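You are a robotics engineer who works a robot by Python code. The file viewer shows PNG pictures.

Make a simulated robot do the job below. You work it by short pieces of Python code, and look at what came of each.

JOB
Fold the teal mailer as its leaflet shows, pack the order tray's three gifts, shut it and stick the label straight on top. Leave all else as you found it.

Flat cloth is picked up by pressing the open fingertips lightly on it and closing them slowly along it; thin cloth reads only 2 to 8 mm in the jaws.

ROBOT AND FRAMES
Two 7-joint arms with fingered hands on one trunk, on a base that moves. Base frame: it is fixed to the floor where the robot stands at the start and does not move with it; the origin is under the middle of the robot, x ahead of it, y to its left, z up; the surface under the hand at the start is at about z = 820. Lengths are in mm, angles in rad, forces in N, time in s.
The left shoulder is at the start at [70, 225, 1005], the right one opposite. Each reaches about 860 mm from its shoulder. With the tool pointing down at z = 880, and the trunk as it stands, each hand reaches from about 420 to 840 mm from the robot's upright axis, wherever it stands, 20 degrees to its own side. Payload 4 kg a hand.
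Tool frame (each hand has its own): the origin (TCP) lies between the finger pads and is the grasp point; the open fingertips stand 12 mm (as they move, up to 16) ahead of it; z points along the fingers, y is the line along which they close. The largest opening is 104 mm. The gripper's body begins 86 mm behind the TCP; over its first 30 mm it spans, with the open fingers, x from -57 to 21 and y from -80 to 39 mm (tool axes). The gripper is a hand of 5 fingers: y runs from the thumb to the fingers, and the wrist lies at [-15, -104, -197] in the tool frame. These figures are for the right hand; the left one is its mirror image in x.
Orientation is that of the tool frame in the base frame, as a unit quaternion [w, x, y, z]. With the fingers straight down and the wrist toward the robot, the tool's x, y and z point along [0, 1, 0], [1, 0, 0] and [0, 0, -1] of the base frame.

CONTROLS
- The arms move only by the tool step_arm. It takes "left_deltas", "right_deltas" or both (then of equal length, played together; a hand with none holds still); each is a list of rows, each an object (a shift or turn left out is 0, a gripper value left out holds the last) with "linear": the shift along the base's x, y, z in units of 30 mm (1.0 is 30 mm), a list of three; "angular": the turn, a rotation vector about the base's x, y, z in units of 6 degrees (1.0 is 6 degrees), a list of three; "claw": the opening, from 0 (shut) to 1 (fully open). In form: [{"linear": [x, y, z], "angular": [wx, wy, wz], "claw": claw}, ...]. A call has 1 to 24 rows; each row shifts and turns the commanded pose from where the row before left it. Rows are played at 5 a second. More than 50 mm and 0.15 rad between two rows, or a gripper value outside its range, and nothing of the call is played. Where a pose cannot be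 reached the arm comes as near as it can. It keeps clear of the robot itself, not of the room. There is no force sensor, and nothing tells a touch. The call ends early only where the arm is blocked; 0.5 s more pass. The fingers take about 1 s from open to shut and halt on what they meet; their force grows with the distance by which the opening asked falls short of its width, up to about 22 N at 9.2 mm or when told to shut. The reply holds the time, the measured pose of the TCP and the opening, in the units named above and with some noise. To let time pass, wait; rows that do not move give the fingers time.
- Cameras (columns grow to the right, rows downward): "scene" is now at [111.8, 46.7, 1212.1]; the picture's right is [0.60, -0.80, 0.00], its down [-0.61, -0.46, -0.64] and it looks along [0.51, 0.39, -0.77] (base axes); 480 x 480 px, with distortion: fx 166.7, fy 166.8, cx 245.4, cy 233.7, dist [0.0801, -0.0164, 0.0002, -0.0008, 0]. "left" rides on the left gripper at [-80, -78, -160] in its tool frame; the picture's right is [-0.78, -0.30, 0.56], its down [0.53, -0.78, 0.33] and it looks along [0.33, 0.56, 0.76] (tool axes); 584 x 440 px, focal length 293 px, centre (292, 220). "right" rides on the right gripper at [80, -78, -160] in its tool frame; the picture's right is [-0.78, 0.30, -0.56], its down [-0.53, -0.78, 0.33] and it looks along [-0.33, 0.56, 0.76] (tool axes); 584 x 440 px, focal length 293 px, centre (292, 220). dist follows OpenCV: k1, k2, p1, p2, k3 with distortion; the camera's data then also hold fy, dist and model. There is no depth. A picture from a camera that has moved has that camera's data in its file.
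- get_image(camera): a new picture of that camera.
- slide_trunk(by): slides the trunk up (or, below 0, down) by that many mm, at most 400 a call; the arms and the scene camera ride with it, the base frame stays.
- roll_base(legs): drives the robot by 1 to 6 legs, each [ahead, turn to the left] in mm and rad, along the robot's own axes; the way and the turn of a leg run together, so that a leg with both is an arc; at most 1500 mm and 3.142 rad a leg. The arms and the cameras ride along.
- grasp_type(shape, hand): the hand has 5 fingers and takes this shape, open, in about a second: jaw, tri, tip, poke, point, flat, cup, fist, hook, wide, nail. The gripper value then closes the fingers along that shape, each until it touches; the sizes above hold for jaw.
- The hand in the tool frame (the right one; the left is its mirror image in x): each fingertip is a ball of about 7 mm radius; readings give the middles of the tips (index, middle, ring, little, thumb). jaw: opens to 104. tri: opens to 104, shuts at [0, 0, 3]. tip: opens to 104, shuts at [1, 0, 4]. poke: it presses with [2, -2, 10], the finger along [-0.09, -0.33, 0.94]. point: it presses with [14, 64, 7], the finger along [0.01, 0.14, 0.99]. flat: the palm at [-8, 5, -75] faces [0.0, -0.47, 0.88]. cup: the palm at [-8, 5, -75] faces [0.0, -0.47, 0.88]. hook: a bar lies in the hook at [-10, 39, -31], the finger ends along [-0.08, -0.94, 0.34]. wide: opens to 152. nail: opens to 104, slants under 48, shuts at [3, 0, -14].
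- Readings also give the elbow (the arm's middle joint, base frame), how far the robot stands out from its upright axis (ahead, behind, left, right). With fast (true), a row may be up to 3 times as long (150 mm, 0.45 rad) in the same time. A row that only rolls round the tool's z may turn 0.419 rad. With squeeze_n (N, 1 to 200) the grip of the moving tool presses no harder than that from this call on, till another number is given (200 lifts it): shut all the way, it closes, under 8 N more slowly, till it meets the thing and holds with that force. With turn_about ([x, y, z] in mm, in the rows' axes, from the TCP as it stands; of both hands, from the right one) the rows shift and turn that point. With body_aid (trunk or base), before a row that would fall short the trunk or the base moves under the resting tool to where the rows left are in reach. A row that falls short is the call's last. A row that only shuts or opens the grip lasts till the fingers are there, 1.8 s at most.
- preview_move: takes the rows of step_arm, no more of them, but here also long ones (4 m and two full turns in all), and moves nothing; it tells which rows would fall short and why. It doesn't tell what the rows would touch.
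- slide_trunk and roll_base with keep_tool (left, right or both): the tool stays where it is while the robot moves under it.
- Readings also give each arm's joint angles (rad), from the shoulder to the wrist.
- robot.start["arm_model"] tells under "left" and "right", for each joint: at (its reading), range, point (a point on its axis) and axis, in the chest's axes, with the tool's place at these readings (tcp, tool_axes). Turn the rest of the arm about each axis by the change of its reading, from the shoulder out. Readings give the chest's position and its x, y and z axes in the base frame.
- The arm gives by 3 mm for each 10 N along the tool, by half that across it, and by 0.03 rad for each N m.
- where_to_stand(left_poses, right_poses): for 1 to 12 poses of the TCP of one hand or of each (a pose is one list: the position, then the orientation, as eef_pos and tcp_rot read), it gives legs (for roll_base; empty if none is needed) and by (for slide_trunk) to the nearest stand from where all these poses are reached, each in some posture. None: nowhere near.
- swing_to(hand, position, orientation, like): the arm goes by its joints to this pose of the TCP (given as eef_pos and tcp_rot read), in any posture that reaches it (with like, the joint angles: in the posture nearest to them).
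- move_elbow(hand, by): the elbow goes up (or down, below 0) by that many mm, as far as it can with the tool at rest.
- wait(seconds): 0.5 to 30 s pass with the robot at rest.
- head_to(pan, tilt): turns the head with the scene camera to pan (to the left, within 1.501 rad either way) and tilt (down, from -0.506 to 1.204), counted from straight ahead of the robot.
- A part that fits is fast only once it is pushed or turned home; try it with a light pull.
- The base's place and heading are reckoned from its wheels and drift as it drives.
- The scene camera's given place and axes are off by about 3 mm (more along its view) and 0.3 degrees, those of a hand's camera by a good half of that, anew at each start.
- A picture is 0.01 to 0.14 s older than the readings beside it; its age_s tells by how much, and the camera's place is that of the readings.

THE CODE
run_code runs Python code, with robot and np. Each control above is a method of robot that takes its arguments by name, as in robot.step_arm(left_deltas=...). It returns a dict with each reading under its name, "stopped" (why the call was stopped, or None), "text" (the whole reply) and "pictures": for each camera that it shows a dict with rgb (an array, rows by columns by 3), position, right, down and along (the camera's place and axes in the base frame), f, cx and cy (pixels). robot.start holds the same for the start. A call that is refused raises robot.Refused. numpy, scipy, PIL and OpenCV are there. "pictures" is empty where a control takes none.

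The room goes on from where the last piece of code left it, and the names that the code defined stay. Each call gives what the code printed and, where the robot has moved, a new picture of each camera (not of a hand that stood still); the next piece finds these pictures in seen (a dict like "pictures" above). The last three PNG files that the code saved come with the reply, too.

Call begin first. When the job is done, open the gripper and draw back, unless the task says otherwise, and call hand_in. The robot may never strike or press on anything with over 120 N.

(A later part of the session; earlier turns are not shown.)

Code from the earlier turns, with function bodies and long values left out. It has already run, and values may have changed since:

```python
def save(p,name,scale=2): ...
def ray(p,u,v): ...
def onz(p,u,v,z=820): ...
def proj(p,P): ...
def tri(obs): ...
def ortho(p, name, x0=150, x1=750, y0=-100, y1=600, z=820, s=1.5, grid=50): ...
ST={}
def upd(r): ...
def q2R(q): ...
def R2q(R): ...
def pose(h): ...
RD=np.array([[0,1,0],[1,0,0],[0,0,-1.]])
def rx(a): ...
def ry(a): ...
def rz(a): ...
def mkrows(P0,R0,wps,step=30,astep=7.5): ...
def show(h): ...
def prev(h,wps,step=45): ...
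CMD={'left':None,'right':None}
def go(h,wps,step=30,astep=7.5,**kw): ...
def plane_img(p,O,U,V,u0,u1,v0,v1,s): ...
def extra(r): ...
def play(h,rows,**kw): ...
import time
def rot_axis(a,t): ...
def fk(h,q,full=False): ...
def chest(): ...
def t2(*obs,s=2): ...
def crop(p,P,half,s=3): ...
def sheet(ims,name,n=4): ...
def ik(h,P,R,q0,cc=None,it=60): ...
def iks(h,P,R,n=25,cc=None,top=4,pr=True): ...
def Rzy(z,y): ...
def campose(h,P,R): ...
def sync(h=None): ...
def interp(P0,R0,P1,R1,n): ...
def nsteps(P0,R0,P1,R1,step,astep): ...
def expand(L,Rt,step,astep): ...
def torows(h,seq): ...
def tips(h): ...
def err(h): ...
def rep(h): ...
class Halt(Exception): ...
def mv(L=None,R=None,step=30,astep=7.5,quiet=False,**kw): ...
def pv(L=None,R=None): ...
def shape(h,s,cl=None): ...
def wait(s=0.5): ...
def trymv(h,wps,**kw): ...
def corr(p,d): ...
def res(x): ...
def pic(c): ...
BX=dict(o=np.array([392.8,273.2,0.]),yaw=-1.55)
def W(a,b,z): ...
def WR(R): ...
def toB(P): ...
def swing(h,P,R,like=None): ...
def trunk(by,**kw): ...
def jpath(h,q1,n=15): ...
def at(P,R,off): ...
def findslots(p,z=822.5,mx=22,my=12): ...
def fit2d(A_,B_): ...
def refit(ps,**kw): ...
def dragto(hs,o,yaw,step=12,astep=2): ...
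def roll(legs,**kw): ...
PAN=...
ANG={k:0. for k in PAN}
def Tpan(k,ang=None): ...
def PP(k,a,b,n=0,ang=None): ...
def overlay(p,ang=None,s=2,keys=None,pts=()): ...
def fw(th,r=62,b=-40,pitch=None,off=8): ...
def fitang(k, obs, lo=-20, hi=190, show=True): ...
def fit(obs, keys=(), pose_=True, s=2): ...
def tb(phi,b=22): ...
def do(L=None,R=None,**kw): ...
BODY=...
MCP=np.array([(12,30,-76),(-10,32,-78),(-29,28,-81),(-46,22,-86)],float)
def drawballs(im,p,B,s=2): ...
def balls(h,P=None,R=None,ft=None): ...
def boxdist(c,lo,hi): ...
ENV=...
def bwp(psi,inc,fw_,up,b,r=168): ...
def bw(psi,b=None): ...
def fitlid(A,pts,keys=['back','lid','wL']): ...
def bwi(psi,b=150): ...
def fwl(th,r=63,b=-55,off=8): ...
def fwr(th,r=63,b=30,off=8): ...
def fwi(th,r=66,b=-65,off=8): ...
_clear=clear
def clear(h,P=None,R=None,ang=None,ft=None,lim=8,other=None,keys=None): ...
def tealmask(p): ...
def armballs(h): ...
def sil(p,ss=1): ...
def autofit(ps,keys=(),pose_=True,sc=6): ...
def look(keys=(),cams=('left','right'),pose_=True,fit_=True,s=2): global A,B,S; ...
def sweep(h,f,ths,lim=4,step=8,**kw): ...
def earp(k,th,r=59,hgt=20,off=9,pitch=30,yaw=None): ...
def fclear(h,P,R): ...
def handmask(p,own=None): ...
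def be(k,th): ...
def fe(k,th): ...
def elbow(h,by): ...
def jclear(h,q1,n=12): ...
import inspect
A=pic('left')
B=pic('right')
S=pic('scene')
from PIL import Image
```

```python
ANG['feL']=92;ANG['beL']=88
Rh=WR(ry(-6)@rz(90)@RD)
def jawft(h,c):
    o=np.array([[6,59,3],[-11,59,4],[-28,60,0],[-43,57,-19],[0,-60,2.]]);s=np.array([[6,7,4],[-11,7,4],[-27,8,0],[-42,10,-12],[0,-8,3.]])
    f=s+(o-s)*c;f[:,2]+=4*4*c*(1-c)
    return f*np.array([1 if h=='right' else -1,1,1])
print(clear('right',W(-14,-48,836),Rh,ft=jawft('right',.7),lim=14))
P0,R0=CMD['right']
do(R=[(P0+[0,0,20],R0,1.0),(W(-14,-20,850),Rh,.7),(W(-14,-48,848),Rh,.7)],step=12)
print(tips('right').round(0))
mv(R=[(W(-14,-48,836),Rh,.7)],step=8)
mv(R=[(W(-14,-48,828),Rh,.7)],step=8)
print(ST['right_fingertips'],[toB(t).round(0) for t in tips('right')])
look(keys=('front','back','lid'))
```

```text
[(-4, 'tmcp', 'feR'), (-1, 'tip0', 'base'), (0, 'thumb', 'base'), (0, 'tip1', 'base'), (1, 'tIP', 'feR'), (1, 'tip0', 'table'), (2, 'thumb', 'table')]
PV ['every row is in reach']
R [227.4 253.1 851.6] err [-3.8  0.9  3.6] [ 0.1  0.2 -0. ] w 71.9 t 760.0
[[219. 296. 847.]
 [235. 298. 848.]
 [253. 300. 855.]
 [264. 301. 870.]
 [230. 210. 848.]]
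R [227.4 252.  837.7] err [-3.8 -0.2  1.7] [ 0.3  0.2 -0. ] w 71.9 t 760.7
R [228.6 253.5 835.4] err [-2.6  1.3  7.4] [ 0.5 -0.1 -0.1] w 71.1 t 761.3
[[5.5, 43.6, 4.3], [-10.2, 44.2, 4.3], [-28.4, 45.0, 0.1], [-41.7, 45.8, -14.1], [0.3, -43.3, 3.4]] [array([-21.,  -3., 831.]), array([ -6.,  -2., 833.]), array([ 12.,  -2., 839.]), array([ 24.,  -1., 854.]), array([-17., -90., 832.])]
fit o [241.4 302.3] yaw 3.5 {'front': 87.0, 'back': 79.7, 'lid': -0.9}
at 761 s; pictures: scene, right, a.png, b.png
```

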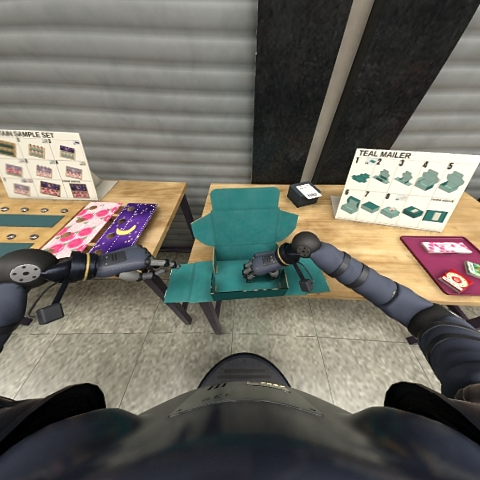

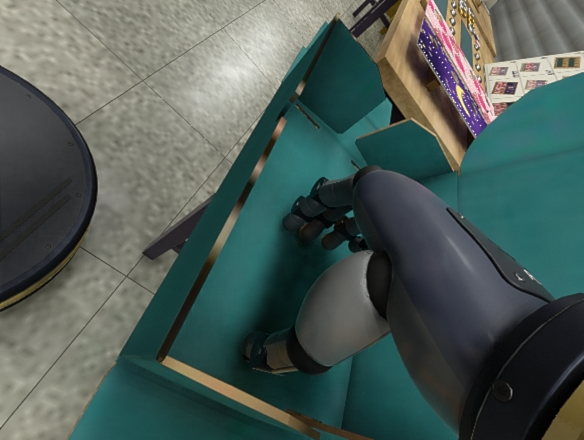

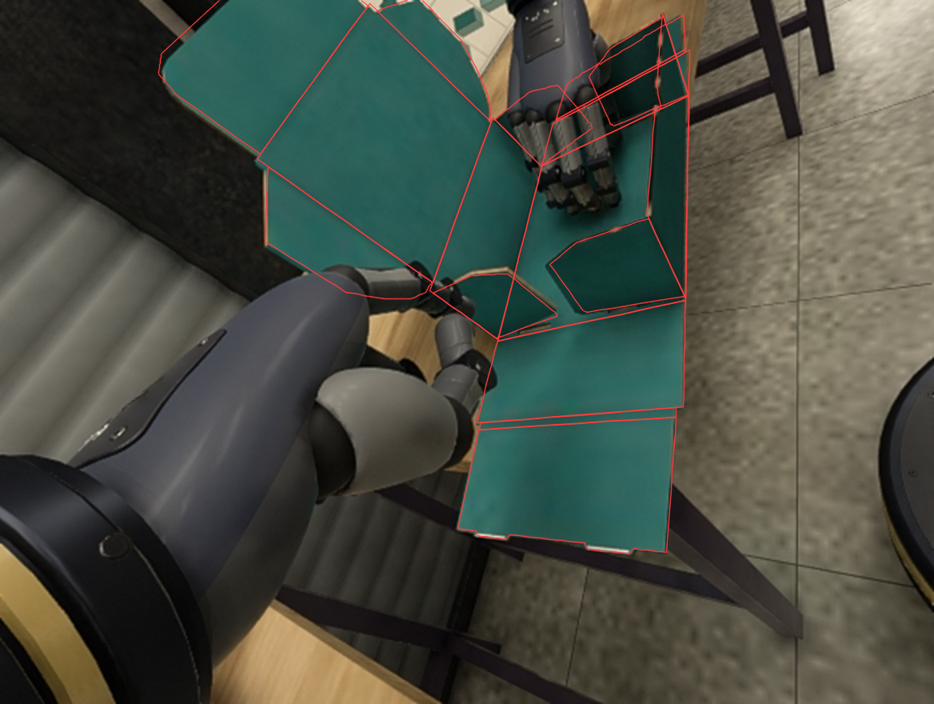

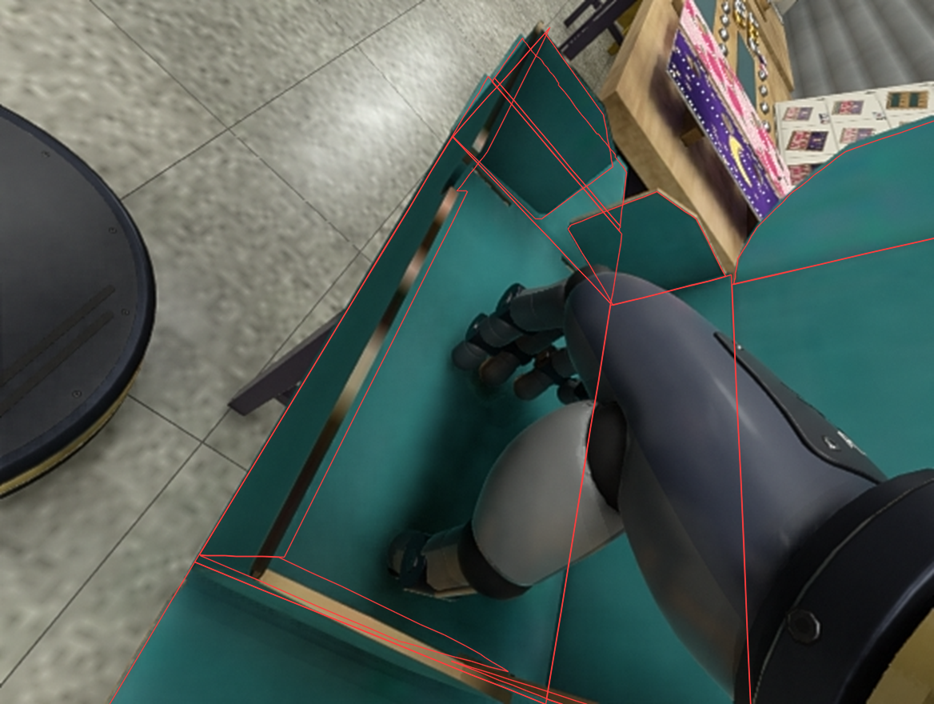

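```python
mv(R=[(W(-14,-48,826),Rh,.7)],step=8)
ANG['front']=83.5;BX['o']=np.array([241.7,301.5,0]);BX['yaw']=3.7
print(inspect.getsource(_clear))
def sideang(S_,phi,th):
    a=dict(ANG);a['so'+S_]=phi;a['sp'+S_]=th/2;a['si'+S_]=th/2;return a
def sideL(psi,r=55,phim=90):
    phi=min(psi,phim);th=psi-phi;ang=sideang('L',phi,th)
    pitch=np.interp(psi,[-10,0,45,90,135,180,210,240,270],[82,82,72,52,35,20,10,2,0])
    az=np.interp(psi,[0,30,75],[-45,-55,-90])
    a0=np.interp(psi,[0,75],[-45,-14])
    R=WR(rz(az)@ry(-pitch)@RD)
    C=PP('siL',a0,203.5+r,-8.5,ang)
    cl=.45
    if psi>120:
        need=(129.5-toB(C)[1])/np.cos(np.radians(pitch));c2=np.clip((need-15)/104,0,1)
        cl=np.interp(psi,[120,150,175,185],[.45,.68,c2+.03,c2]) if psi<185 else c2
    ft=jawft('left',cl)
    return at(C,R,ft[0]),R,float(cl),ang
q=np.array(ST['left_joint angles'])
for psi in [270,255,240,225,210,195,180,165,150,135,120,105,90,75,60,45,30,20,10,0,-8]:
    P,R,cl,ang=sideL(psi)
    q,e,el=ik('left',P,R,q)
    print(psi,P.round(0),round(cl,2),clear('left',P,R,ang,jawft('left',cl),lim=6,other='right')[:5],q.round(1),round(e,3))
```

```text
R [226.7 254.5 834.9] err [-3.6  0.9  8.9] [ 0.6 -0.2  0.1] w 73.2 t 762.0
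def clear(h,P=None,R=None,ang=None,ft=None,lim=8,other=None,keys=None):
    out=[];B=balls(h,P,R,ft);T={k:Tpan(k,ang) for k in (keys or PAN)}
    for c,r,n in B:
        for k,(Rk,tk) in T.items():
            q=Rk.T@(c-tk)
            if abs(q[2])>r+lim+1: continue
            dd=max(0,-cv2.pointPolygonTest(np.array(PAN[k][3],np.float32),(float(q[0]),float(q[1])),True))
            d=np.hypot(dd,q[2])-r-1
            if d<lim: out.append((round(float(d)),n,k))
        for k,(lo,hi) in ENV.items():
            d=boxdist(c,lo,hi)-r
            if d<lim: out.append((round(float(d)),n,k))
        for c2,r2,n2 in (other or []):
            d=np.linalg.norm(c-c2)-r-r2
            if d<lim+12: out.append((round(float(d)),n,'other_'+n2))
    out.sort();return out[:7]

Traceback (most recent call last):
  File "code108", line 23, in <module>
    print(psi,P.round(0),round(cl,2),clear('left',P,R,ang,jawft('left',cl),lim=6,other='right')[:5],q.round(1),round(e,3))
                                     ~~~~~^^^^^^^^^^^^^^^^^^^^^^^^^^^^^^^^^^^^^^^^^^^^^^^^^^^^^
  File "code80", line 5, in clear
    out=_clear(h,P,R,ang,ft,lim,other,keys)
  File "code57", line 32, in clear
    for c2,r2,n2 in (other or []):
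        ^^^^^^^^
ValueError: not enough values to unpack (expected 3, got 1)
at 762 s; pictures: scene
```

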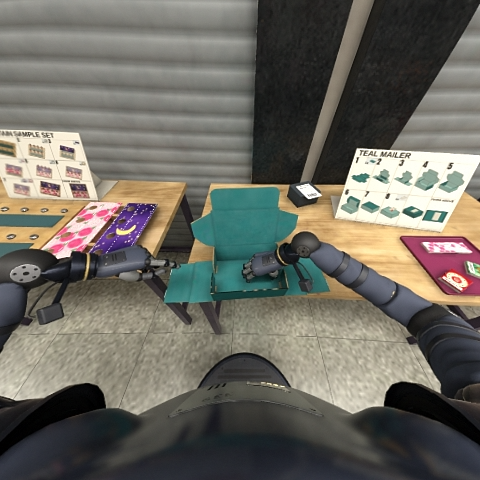

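```python
print(ENV)
q=np.array(ST['left_joint angles'])
for psi in [270,255,240,225,210,195,180,165,150,135,120,105,90,75,60,45,30,20,10,0,-8]:
    P,R,cl,ang=sideL(psi)
    q,e,el=ik('left',P,R,q)
    print(psi,P.round(0),round(cl,2),clear('left',P,R,ang,jawft('left',cl),lim=6,other=balls('right'))[:5],q.round(1),round(e,3),el.round())
```

```text
{'table': ([180, -800, 780], [850, 537, 820]), 'next': ([235, 668, 700], [900, 2000, 822]), 'curtain': ([245, 700, 800], [620, 1200, 850]), 'printer': ([600, -65, 800], [780, 90, 897])}
270 [226. 417. 850.] 0.1 [(0, 'tip0', 'siL'), (0, 'tip1', 'siL'), (1, 'tip2', 'siL'), (2, 'thumb', 'soL'), (2, 'tip0', 'feL')] [ 0.5  0.7 -0.7  2.   1.3 -1.4 -0.6] 0.0 [ 28. 737. 958.]
255 [227. 410. 856.] 0.23 [(0, 'tip0', 'siL'), (0, 'tip1', 'siL'), (2, 'thumb', 'soL'), (2, 'tip2', 'siL')] [ 0.5  0.7 -0.7  2.1  1.3 -1.4 -0.6] 0.0 [ 31. 734. 957.]
240 [227. 404. 865.] 0.35 [(0, 'tip0', 'siL'), (0, 'tip1', 'siL'), (2, 'thumb', 'soL'), (3, 'tip2', 'siL')] [ 0.5  0.7 -0.7  2.1  1.3 -1.4 -0.6] 0.0 [ 34. 731. 956.]
225 [227. 400. 874.] 0.45 [(0, 'tip0', 'siL'), (0, 'tip1', 'siL'), (2, 'thumb', 'soL'), (3, 'tip2', 'siL')] [ 0.5  0.7 -0.6  2.1  1.3 -1.3 -0.6] 0.0 [ 29. 733. 955.]
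210 [227. 397. 884.] 0.52 [(0, 'tip0', 'siL'), (0, 'tip1', 'siL'), (2, 'thumb', 'soL'), (3, 'tip2', 'siL')] [ 0.5  0.7 -0.6  2.1  1.4 -1.3 -0.7] 0.0 [ 22. 736. 954.]
195 [228. 396. 895.] 0.56 [(0, 'tip0', 'siL'), (0, 'tip1', 'siL'), (2, 'thumb', 'soL'), (3, 'tip2', 'siL')] [ 0.4  0.7 -0.5  2.1  1.5 -1.3 -0.7] 0.0 [ 13. 740. 952.]
180 [227. 398. 907.] 0.58 [(-1, 'tip1', 'siL'), (0, 'tip0', 'siL'), (3, 'thumb', 'soL'), (4, 'tip2', 'siL')] [ 0.4  0.7 -0.5  2.1  1.6 -1.2 -0.8] 0.0 [  2. 745. 951.]
165 [227. 404. 917.] 0.62 [(-1, 'tip1', 'siL'), (0, 'tip0', 'siL'), (4, 'tip2', 'siL')] [ 0.3  0.7 -0.4  2.1  1.7 -1.2 -0.8] 0.0 [-11. 749. 949.]
150 [226. 413. 925.] 0.68 [(-1, 'tip1', 'siL'), (0, 'tip0', 'siL'), (3, 'tip2', 'siL')] [ 0.3  0.7 -0.3  2.   1.8 -1.2 -0.9] 0.0 [-25. 753. 947.]
135 [226. 419. 936.] 0.57 [(-1, 'tip1', 'siL'), (0, 'tip0', 'siL'), (3, 'tip2', 'siL')] [ 0.2  0.7 -0.3  2.   1.9 -1.2 -1. ] 0.0 [-35. 752. 943.]
120 [226. 426. 944.] 0.45 [(0, 'tip0', 'siL'), (0, 'tip1', 'siL'), (3, 'tip2', 'siL')] [ 0.2  0.7 -0.2  2.   2.  -1.2 -1.1] 0.0 [-48. 749. 937.]
105 [225. 439. 944.] 0.45 [(0, 'tip0', 'siL'), (0, 'tip1', 'siL'), (3, 'tip2', 'siL')] [ 0.1  0.7 -0.1  1.9  2.1 -1.2 -1.2] 0.0 [-62. 745. 930.]
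90 [224. 453. 942.] 0.45 [(0, 'tip0', 'siL'), (0, 'tip1', 'siL'), (2, 'tip2', 'siL')] [ 0.   0.7 -0.1  1.9  2.2 -1.3 -1.3] 0.0 [-74. 737. 922.]
75 [222. 486. 932.] 0.45 [(0, 'tip0', 'siL'), (0, 'tip1', 'siL'), (2, 'tip2', 'siL'), (5, 'dip1', 'siL')] [ 0.   0.6 -0.   1.7  2.3 -1.4 -1.4] 0.0 [-86. 732. 917.]
60 [210. 516. 914.] 0.45 [(0, 'tip0', 'siL'), (3, 'dip0', 'siL'), (3, 'tip1', 'siL'), (5, 'dip1', 'siL')] [-0.2  0.6  0.2  1.8  2.4 -1.3 -1.6] 0.001 [-145.  716.  908.]
45 [199. 540. 888.] 0.45 [(-1, 'dip0', 'siL'), (0, 'tip0', 'siL'), (4, 'dip1', 'siL'), (5, 'mp0', 'siL'), (5, 'tip1', 'siL')] [-0.3  0.4  0.3  1.7  2.4 -1.3 -1.8] 0.001 [-188.  680.  896.]
30 [189. 558. 856.] 0.45 [(-6, 'dip0', 'siL'), (-3, 'mp0', 'siL'), (-2, 'dip1', 'siL'), (0, 'tip0', 'siL'), (5, 'tip1', 'siL')] [-0.4  0.3  0.3  1.7  2.5 -1.3 -1.9] 0.0 [-218.  640.  889.]
20 [184. 566. 833.] 0.45 [(-9, 'dip0', 'siL'), (-5, 'dip1', 'siL'), (-4, 'mp0', 'siL'), (0, 'tip0', 'siL'), (4, 'tip1', 'siL')] [-0.4  0.3  0.4  1.6  2.5 -1.4 -2. ] 0.0 [-218.  626.  884.]
10 [179. 569. 809.] 0.45 [(-10, 'dip0', 'siL'), (-7, 'dip1', 'siL'), (-5, 'mp0', 'siL'), (0, 'tip0', 'siL'), (2, 'tip1', 'siL')] [-0.4  0.2  0.4  1.5  2.5 -1.4 -2.1] 0.0 [-214.  611.  878.]
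0 [175. 569. 784.] 0.45 [(-9, 'dip0', 'siL'), (-6, 'dip1', 'siL'), (-5, 'mp0', 'siL'), (0, 'tip0', 'siL'), (0, 'tip1', 'siL')] [-0.4  0.2  0.4  1.3  2.5 -1.5 -2.2] 0.0 [-206.  597.  873.]
-8 [175. 566. 765.] 0.45 [(-7, 'dip0', 'siL'), (-3, 'dip1', 'siL'), (-2, 'mp0', 'siL'), (-2, 'tip1', 'siL'), (-2, 'tip2', 'siL')] [-0.3  0.2  0.4  1.3  2.5 -1.6 -2.2] 0.0 [-195.  597.  869.]
at 762 s; pictures: none, as the robot has not moved
```

```python
shape('left','jaw',.45)
P,R,cl,ang=sideL(-11)
w=[(np.array([110,630,900.]),R,.45),(np.array([110,630,P[2]]),R,.45),(P,R,.45)]
for t in np.linspace(0,1,6):
    for i in (0,1): 
        x=clear('left',w[i][0]*(1-t)+w[i+1][0]*t,R,lim=15)
        if x: print(i,t,x[:3])
do(L=w)
print(ST['left_fingertips'],tips('left').round())
look(fit_=False)
```

```text
1 0.8 [(12, 'dip0', 'siL'), (14, 'mp0', 'siL'), (15, 'dip1', 'siL')]
1 1.0 [(6, 'pip0', 'siL'), (8, 'mp0', 'siL'), (8, 'mp1', 'siL')]
PV ['every row is in reach']
L [176.4 563.7 756. ] err [ 0.8 -0.9 -1.5] [ 0.1 -0.1 -0.1] w 45.8 t 769.9
[[-5.6, 29.4, 4.2], [10.7, 29.9, 3.8], [27.2, 30.7, -0.1], [42.2, 32.6, -11.8], [-0.7, -30.9, 3.6]] [[179. 554. 785.]
 [189. 566. 785.]
 [197. 581. 786.]
 [199. 600. 790.]
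 [175. 564. 725.]]
at 770 s; pictures: scene, left, a.png, b.png
```

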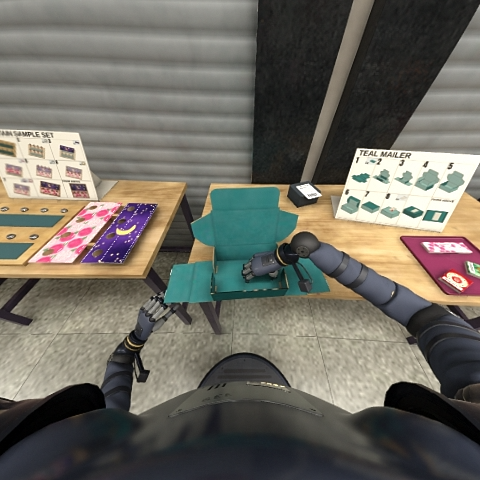

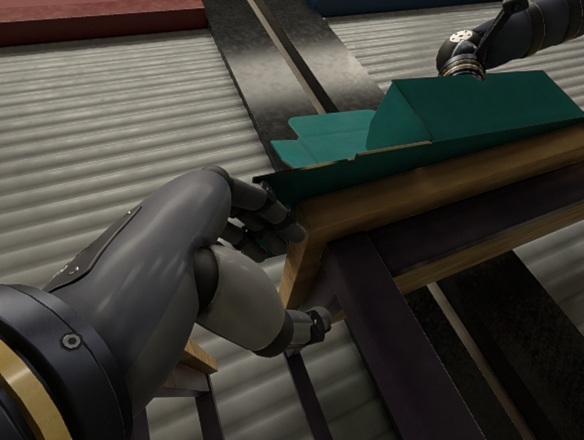

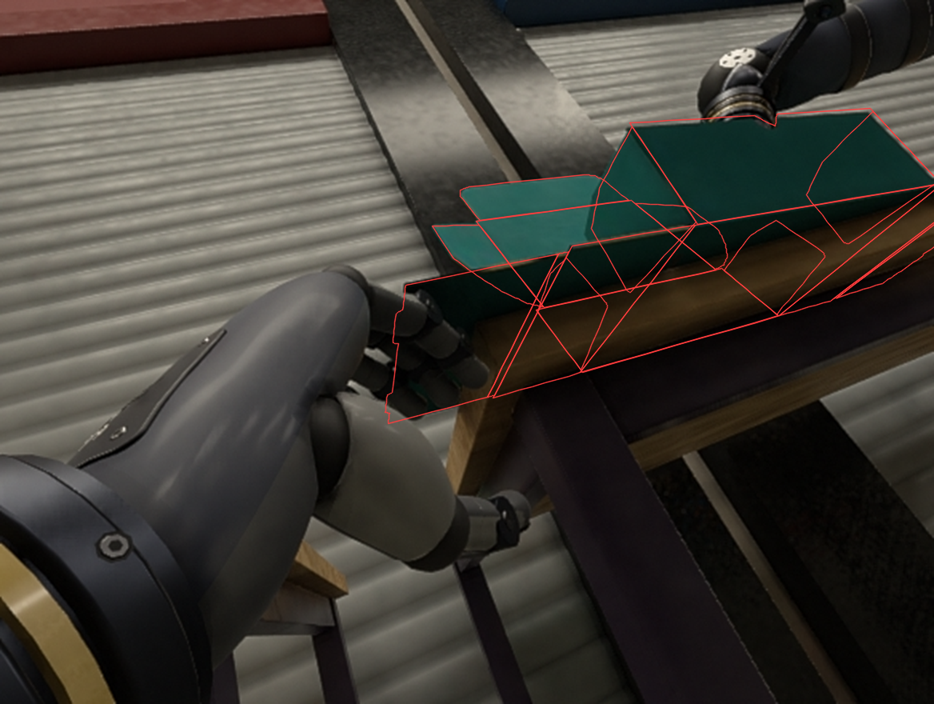

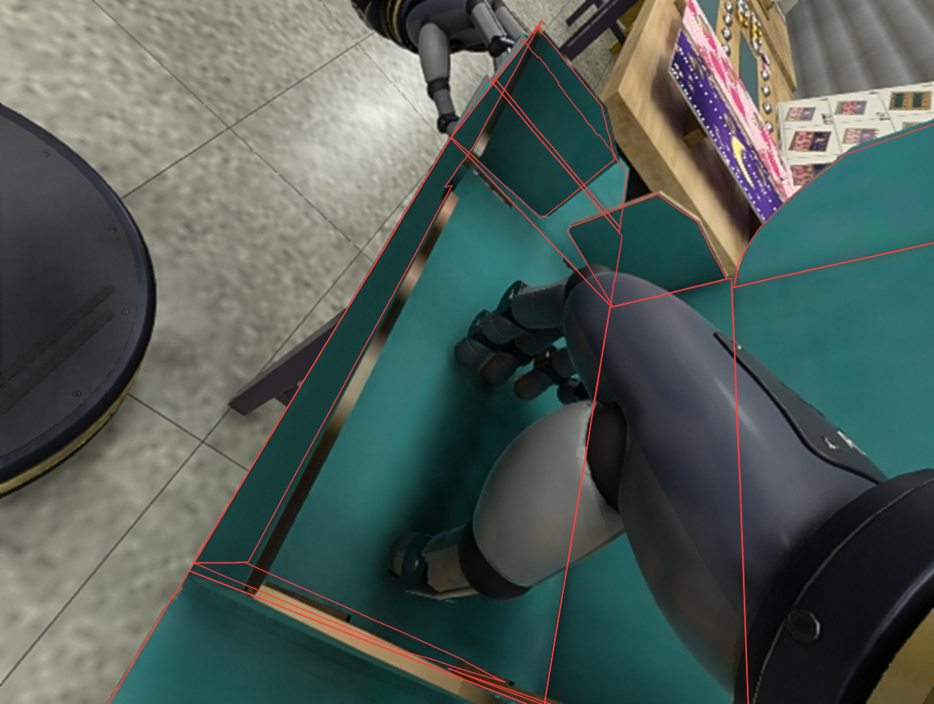

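```python
def jawft(h,c):
    o=np.array([[6,59,3],[-11,59,4],[-28,60,0],[-43,57,-19],[0,-60,2.]]);s=np.array([[6,7,4],[-11,7,4],[-27,8,0],[-42,10,-12],[0,-8,3.]])
    f=s+(o-s)*c;f[:,2]+=np.array([.5,0,0,4,1])*4*c*(1-c)
    return f*np.array([1 if h=='right' else -1,1,1])
fL=lambda p:sideL(p)[:3]
sweep('left',fL,[[-5,0],[5,10],[15,20],[25,30],[37,45]],lim=5)
ANG['soL']=45
look(keys=('soL','siL'),pose_=False);rep('right')
```

```text
[-5, 0] [ 1.8 -1.3 -0.7]; [5, 10] [ 0.6 -0.3 -1.4]; [15, 20] [ 0.1 -0.1 -0.9]; [25, 30] [-1.3 -0.4 -0.7]; [37, 45] [-0.  -0.1 -2.2]; 
fit o [241.7 301.5] yaw 3.7 {'soL': 38.8, 'siL': 15.5}
R [226.8 255.6 835. ] err [-3.5  2.   9. ] [ 0.3 -0.2 -0.2] w 71.7 t 776.3
at 776 s; pictures: scene, left, a.png, b.png
```

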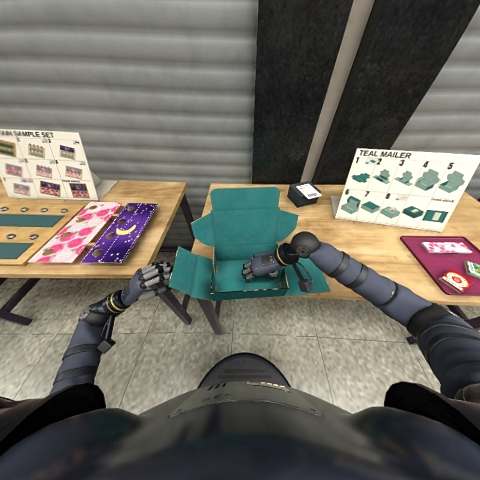

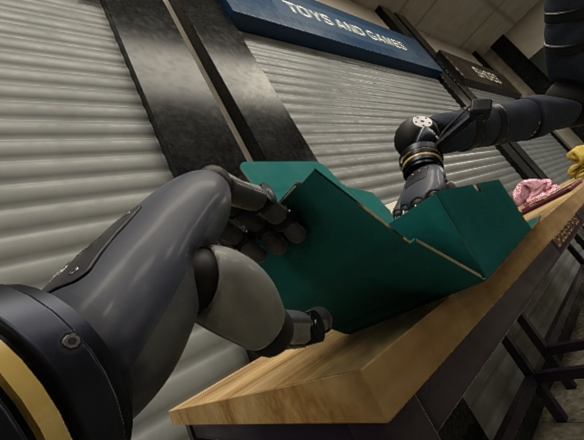

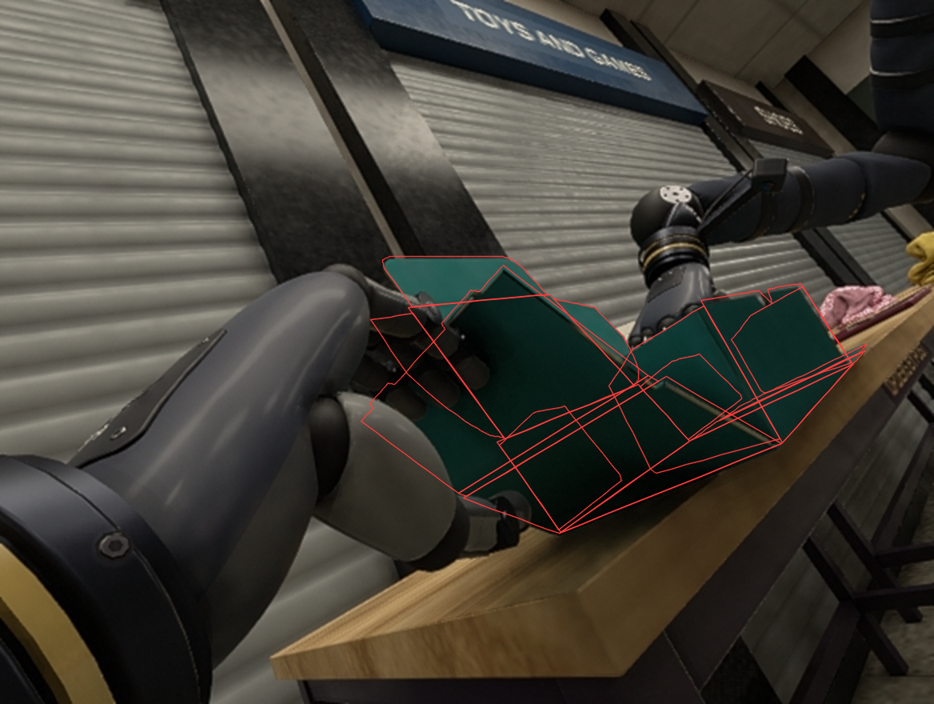

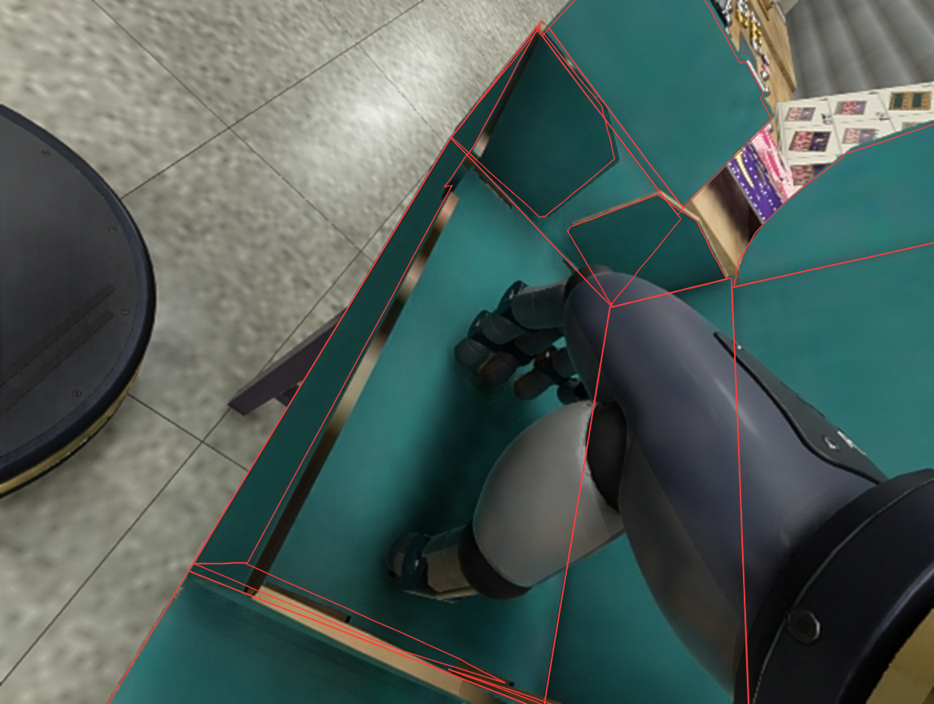

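```python
sweep('left',fL,[[52,60],[67,75],[82,90],[97,105]],lim=5)
ANG['soL']=82;ANG['spL']=17;ANG['siL']=17
look(keys=('soL','spL','siL'),pose_=True);rep('right')
```

```text
[52, 60] [ 0.4 -0.3 -0.5]; [67, 75] [ 0.2 -0.4 -0.7]; [82, 90] [ 0.  -1.4 -0.8]; [97, 105] [ 0.2 -1.   0.1]; 
fit o [242.6 302.8] yaw 3.6 {'soL': 86.2, 'spL': 8.6, 'siL': 11.9}
R [226.8 255.6 835. ] err [-3.5  2.   9. ] [ 0.3 -0.2 -0.2] w 71.7 t 782.7
at 783 s; pictures: scene, left, a.png, b.png
```

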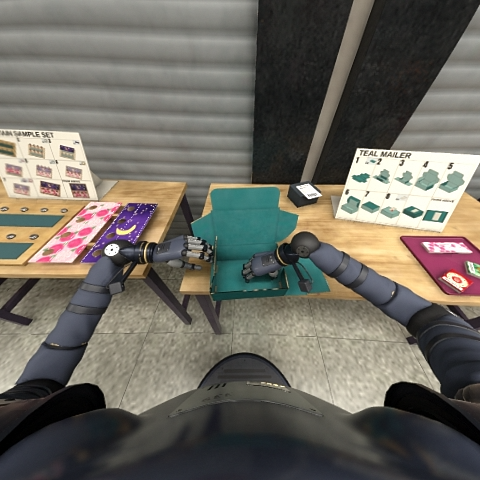

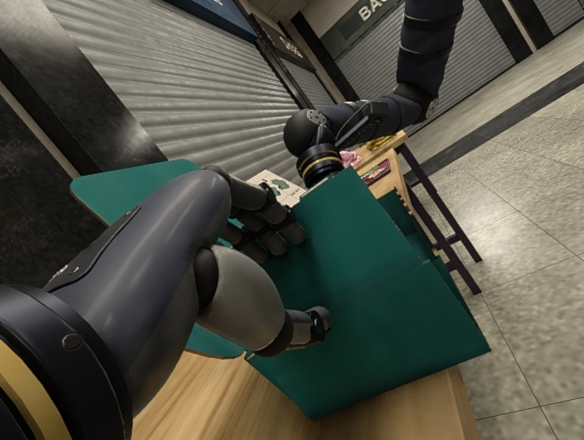

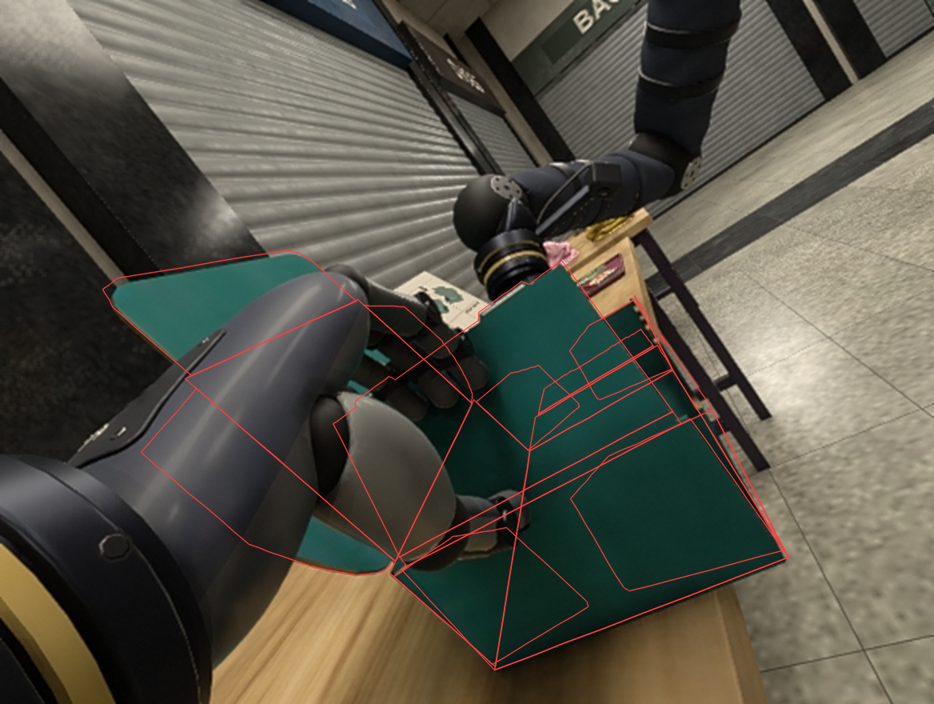

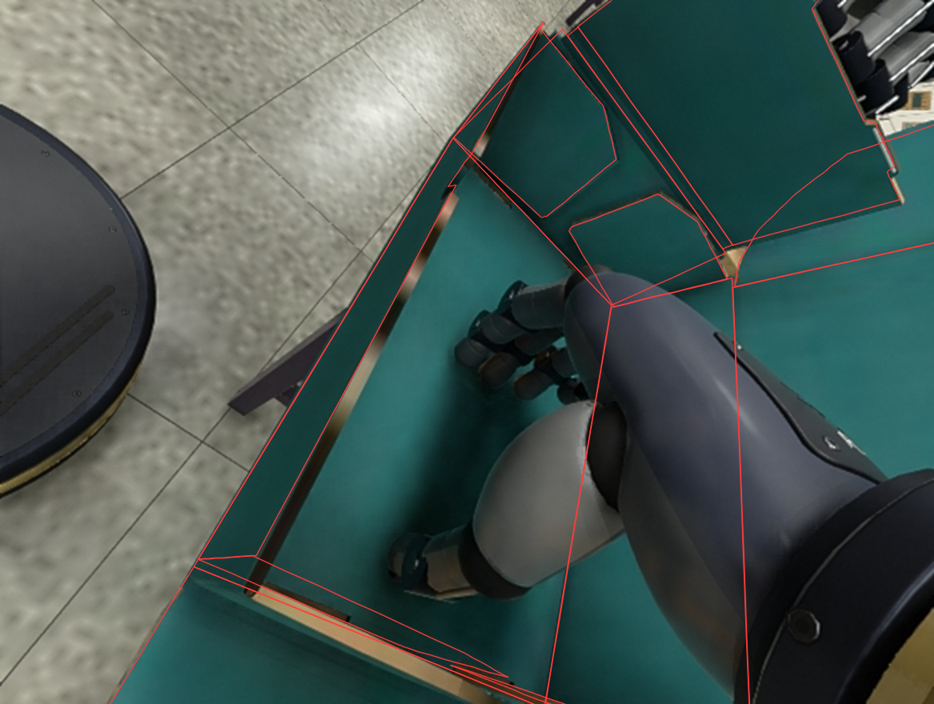

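```python
BX['o']=np.array([242,302,0.]);BX['yaw']=3.7
def sideL(psi,r=55,phim=90,cl=None,tb=129.5):
    phi=min(psi,phim);th=psi-phi;ang=sideang('L',phi,th)
    pitch=np.interp(psi,[-10,0,45,90,135,180,210,240,270],[82,82,72,52,35,20,10,2,0])
    az=np.interp(psi,[0,30,75],[-45,-55,-90])
    a0=np.interp(psi,[0,75],[-45,-14])
    R=WR(rz(az)@ry(-pitch)@RD)
    C=PP('siL',a0,203.5+r,-8.5,ang)
    if cl is None:
        cl=.45 if psi<115 else .58
        if psi>185:
            need=(tb-toB(C)[1])/np.cos(np.radians(pitch));cl=np.clip((need-14.5)/102,0,1)
    ft=jawft('left',cl)
    return at(C,R,ft[0]),R,float(cl),ang
for p in (150,165,180,195,210,225,240,255,270):
    P,R,cl,ang=sideL(p);print(p,round(cl,2),[toB(P+R@t).round() for t in jawft('left',cl)[[0,4]]])
sweep('left',fL,[[112,120],[128,135],[143,150],[158,165],[173,180]],lim=5)
ANG['soL']=90;ANG['spL']=45;ANG['siL']=45
look(keys=('soL','spL','siL'),pose_=True);rep('right')
```

```text
150 0.58 [array([-14.,  73., 940.]), array([ -8., 138., 903.])]
165 0.58 [array([-14.,  64., 927.]), array([ -8., 133., 896.])]
180 0.58 [array([-14.,  60., 913.]), array([ -8., 131., 887.])]
195 0.57 [array([-14.,  59., 898.]), array([ -8., 131., 879.])]
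210 0.53 [array([-14.,  62., 883.]), array([ -8., 131., 871.])]
225 0.46 [array([-14.,  69., 869.]), array([ -8., 131., 863.])]
240 0.36 [array([-14.,  78., 858.]), array([ -8., 131., 857.])]
255 0.24 [array([-14.,  91., 850.]), array([ -8., 130., 850.])]
270 0.1 [array([-14., 105., 845.]), array([ -8., 130., 846.])]
[112, 120] [ 0.1 -0.9 -0.4]; [128, 135] [ 0.4 -1.5  0.9]; [143, 150] [ 0.9 -2.4 -1. ]; [158, 165] [ 0.5 -1.3  1. ]; [173, 180] [ 0.6 -0.8  0.7]; 
fit o [243.3 300.8] yaw 3.1 {'soL': 92.0, 'spL': 50.1, 'siL': 45.5}
R [226.8 255.6 835. ] err [-3.5  2.   9. ] [ 0.3 -0.3 -0. ] w 71.7 t 786.9
at 787 s; pictures: scene, left, a.png, b.png
```

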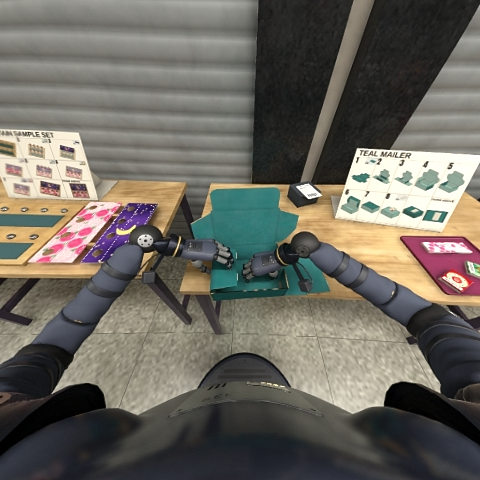

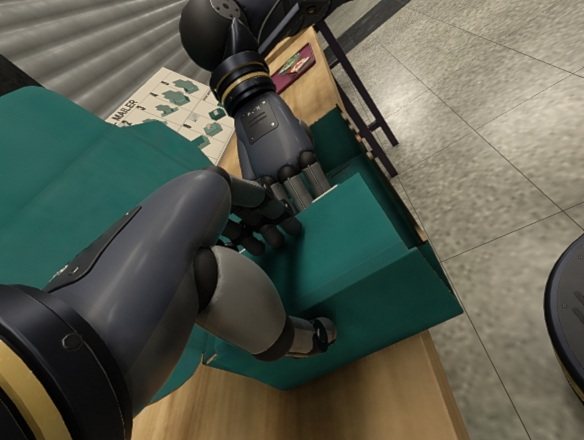

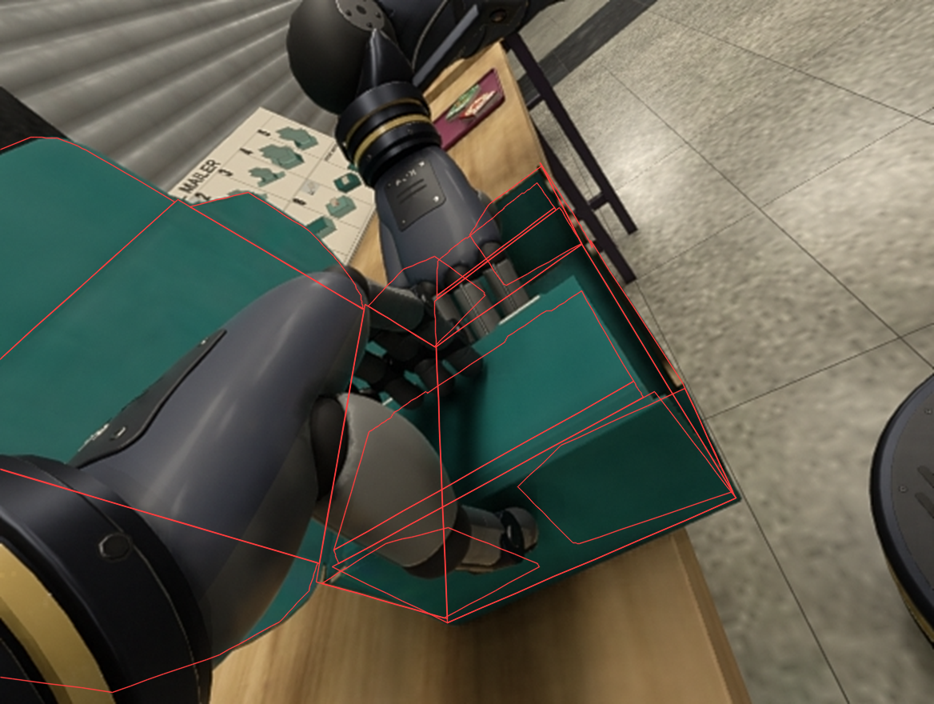

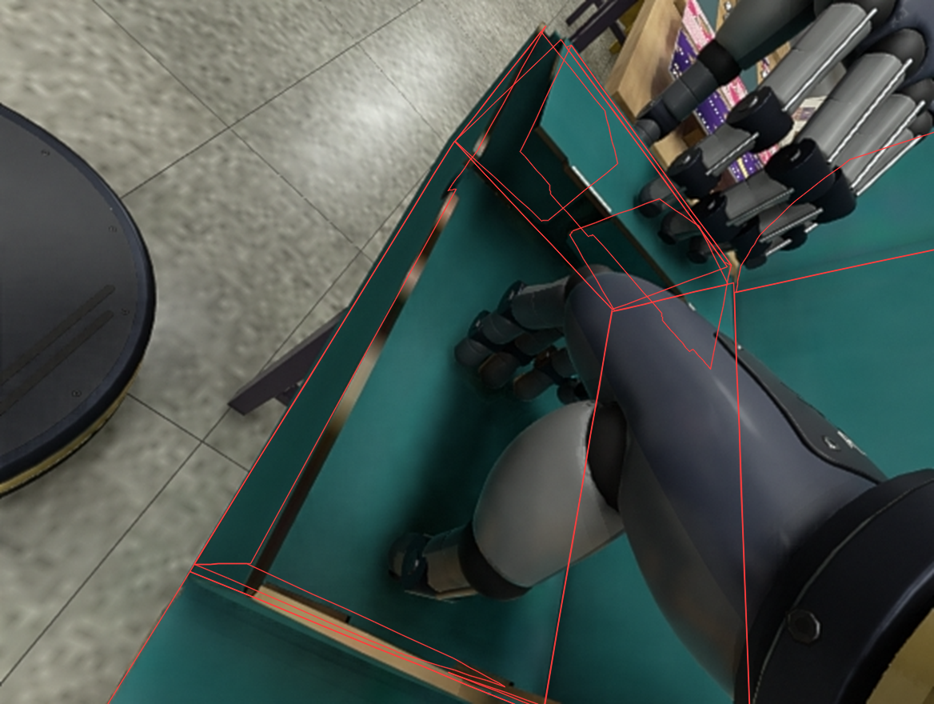

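```python
BX['o']=np.array([242,302,0.]);BX['yaw']=3.7
def g(p,cl=None):
    P,R,c,a=sideL(p,cl=cl);return P,R,c
mv(L=[g(188,.58),g(196,.58)],step=8)
for p in (210,225,240):
    mv(L=[g(p)],step=20,astep=12);print(p,[toB(t).round() for t in tips('left')[[0,1,4]]])
ANG.update(soL=90,spL=75,siL=75)
look(fit_=False);rep('right')
```

```text
L [228.1 395.9 891.9] err [ 0.3 -1.3  0.9] [-0.4 -0.3  0.2] w 62.0 t 787.7
L [228.9 395.9 880.9] err [ 1.1 -2.1  0.1] [-0.2 -0.   0.1] w 55.1 t 788.3
210 [array([-13.,  60., 883.]), array([  4.,  57., 883.]), array([ -6., 127., 872.])]
L [228.1 398.6 874.2] err [ 0.5 -2.3  4. ] [-0.8 -0.3  0.1] w 50.5 t 789.1
225 [array([-14.,  64., 874.]), array([  3.,  62., 875.]), array([ -7., 127., 867.])]
L [228.8 399.3 872.3] err [ 1.5 -6.1 10.9] [-1.9 -1.  -0. ] w 49.7 t 789.8
240 [array([-13.,  64., 871.]), array([  3.,  63., 872.]), array([ -8., 127., 867.])]
R [226.3 254.8 835. ] err [-4.   1.2  9. ] [ 0.4 -0.4 -0.1] w 71.0 t 789.8
at 790 s; pictures: scene, left, a.png, b.png
```

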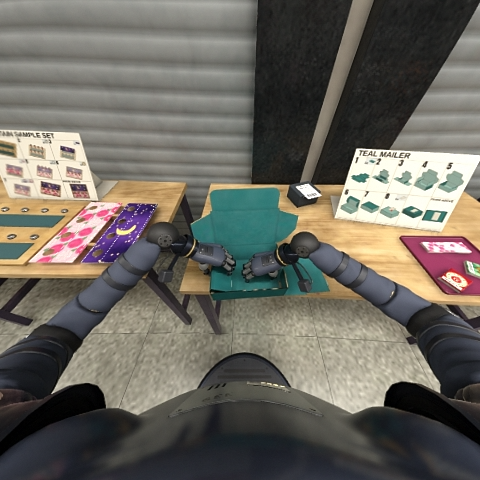

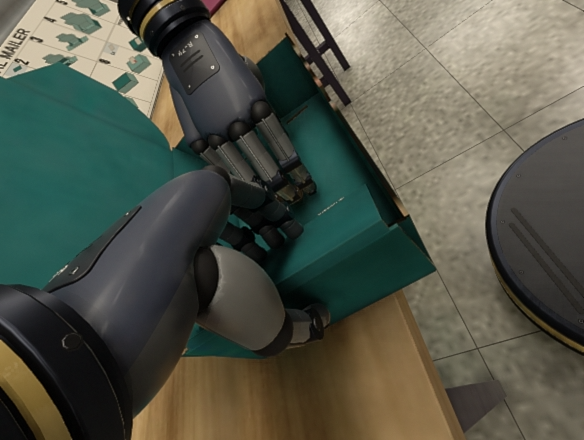

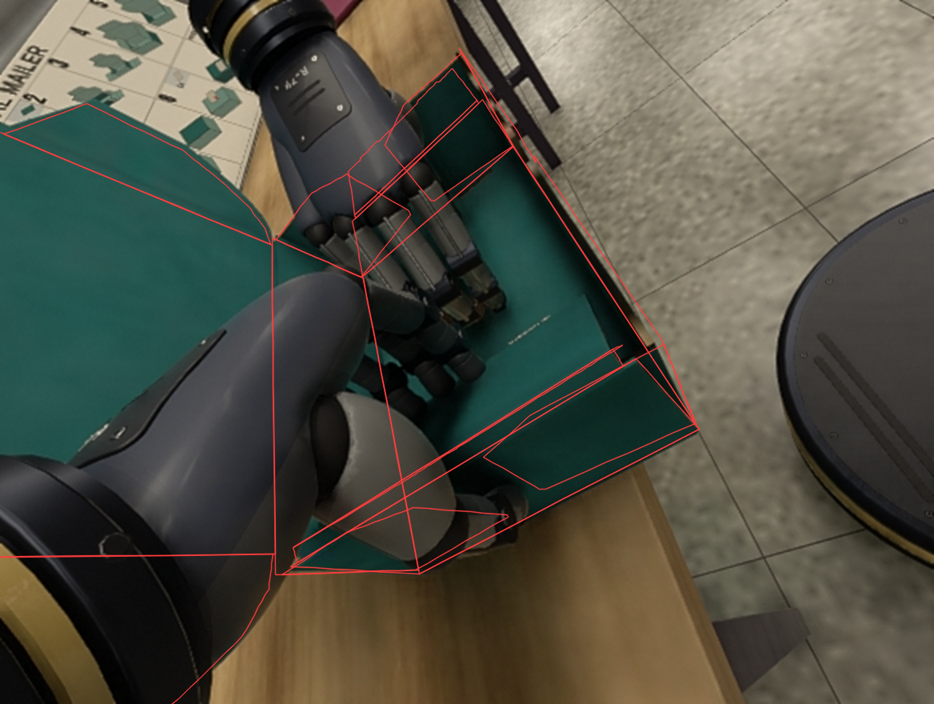

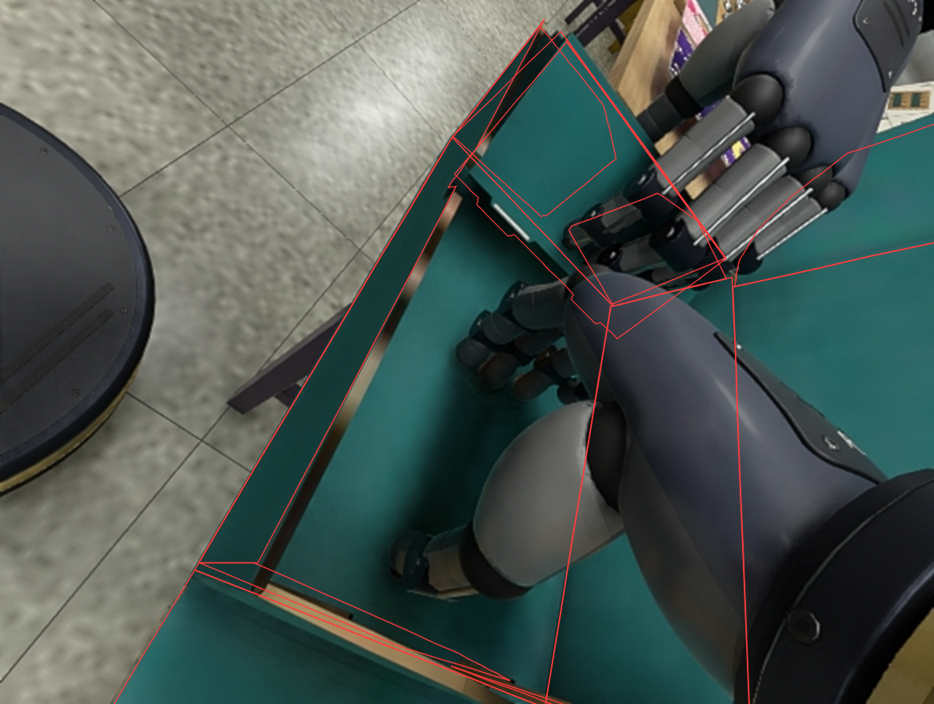

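```python
A1,B1=A,B
mv(L=[g(208,.55)],step=10)
print([toB(t).round() for t in tips('left')[[0,1,4]]])
A,B,S=pic('left'),pic('right'),pic('scene')
ims=[]
for p,q_ in((A1,B1),(A,B)):
    ims+= [crop(p,W(-72,112,895),45,5),crop(q_,W(-70,105,895),45,5),crop(q_,W(72,112,895),45,5)]
sheet(ims,'c.png',3)
```

```text
L [228.4 396.6 881.5] err [ 0.6 -1.7 -0.6] [ 0.2 -0.1 -0.1] w 56.3 t 790.9
[array([-14.,  59., 885.]), array([  4.,  59., 884.]), array([ -7., 131., 871.])]
at 791 s; pictures: scene, left, c.png
```

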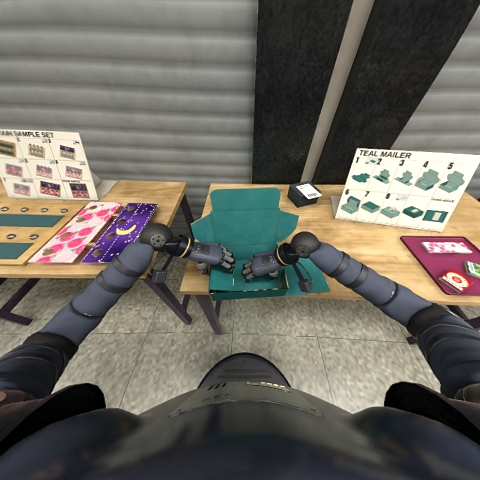

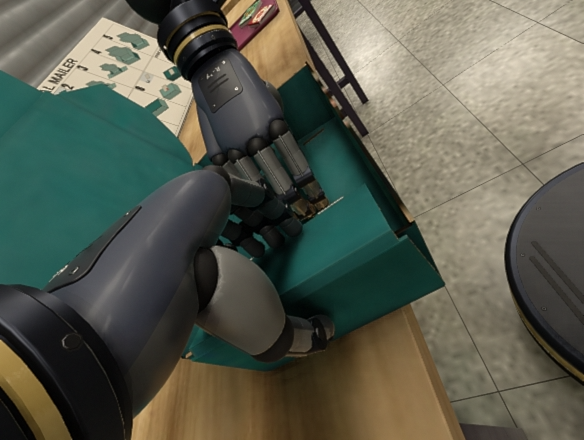

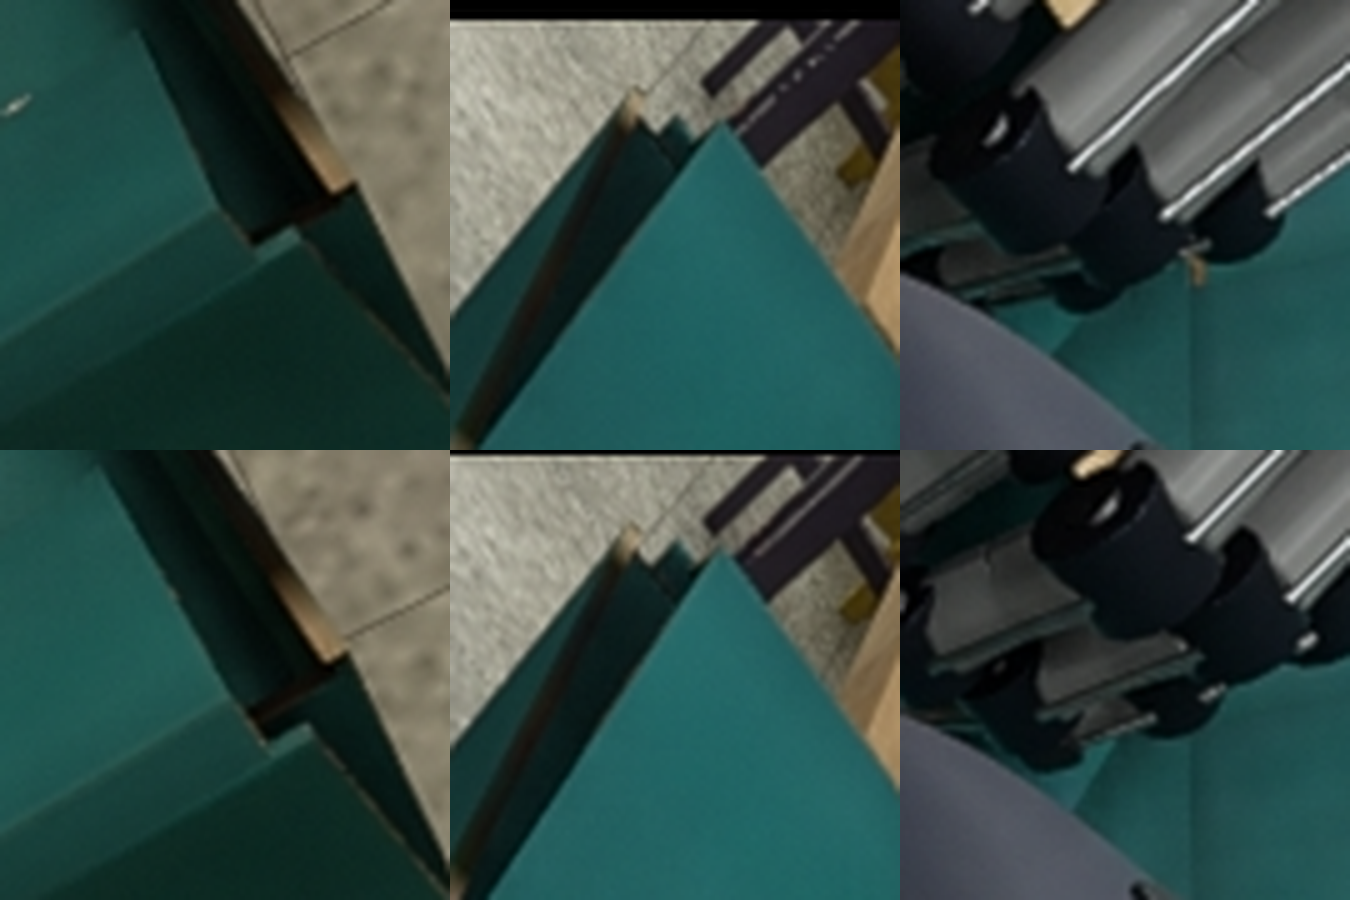

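```python
mv(L=[g(p,.58) for p in (195,180,165,150)],step=10)
P,R=CMD['left']
do(L=[(P+WR(np.array([0,25,15.])),R,.58),(P+WR(np.array([0,60,25.])),R,.58)],step=10)
ANG.update(soL=70,spL=35,siL=35)
look(keys=('soL','spL','siL'),pose_=False)
save(A,'a0.png',1.6)
```

```text
L [227.5 406.9 924.5] err [ 0.4 -1.1 -0.4] [-0.  -0.2  0.1] w 59.6 t 792.8
PV ['every row is in reach']
L [224.4 466.1 949.4] err [ 1.1 -1.8 -0.5] [-0.  -0.   0.1] w 60.3 t 794.6
fit o [242. 302.] yaw 3.7 {'soL': 60.0, 'spL': 50.3, 'siL': 49.9}
at 795 s; pictures: scene, left, a.png, b.png, a0.png
```

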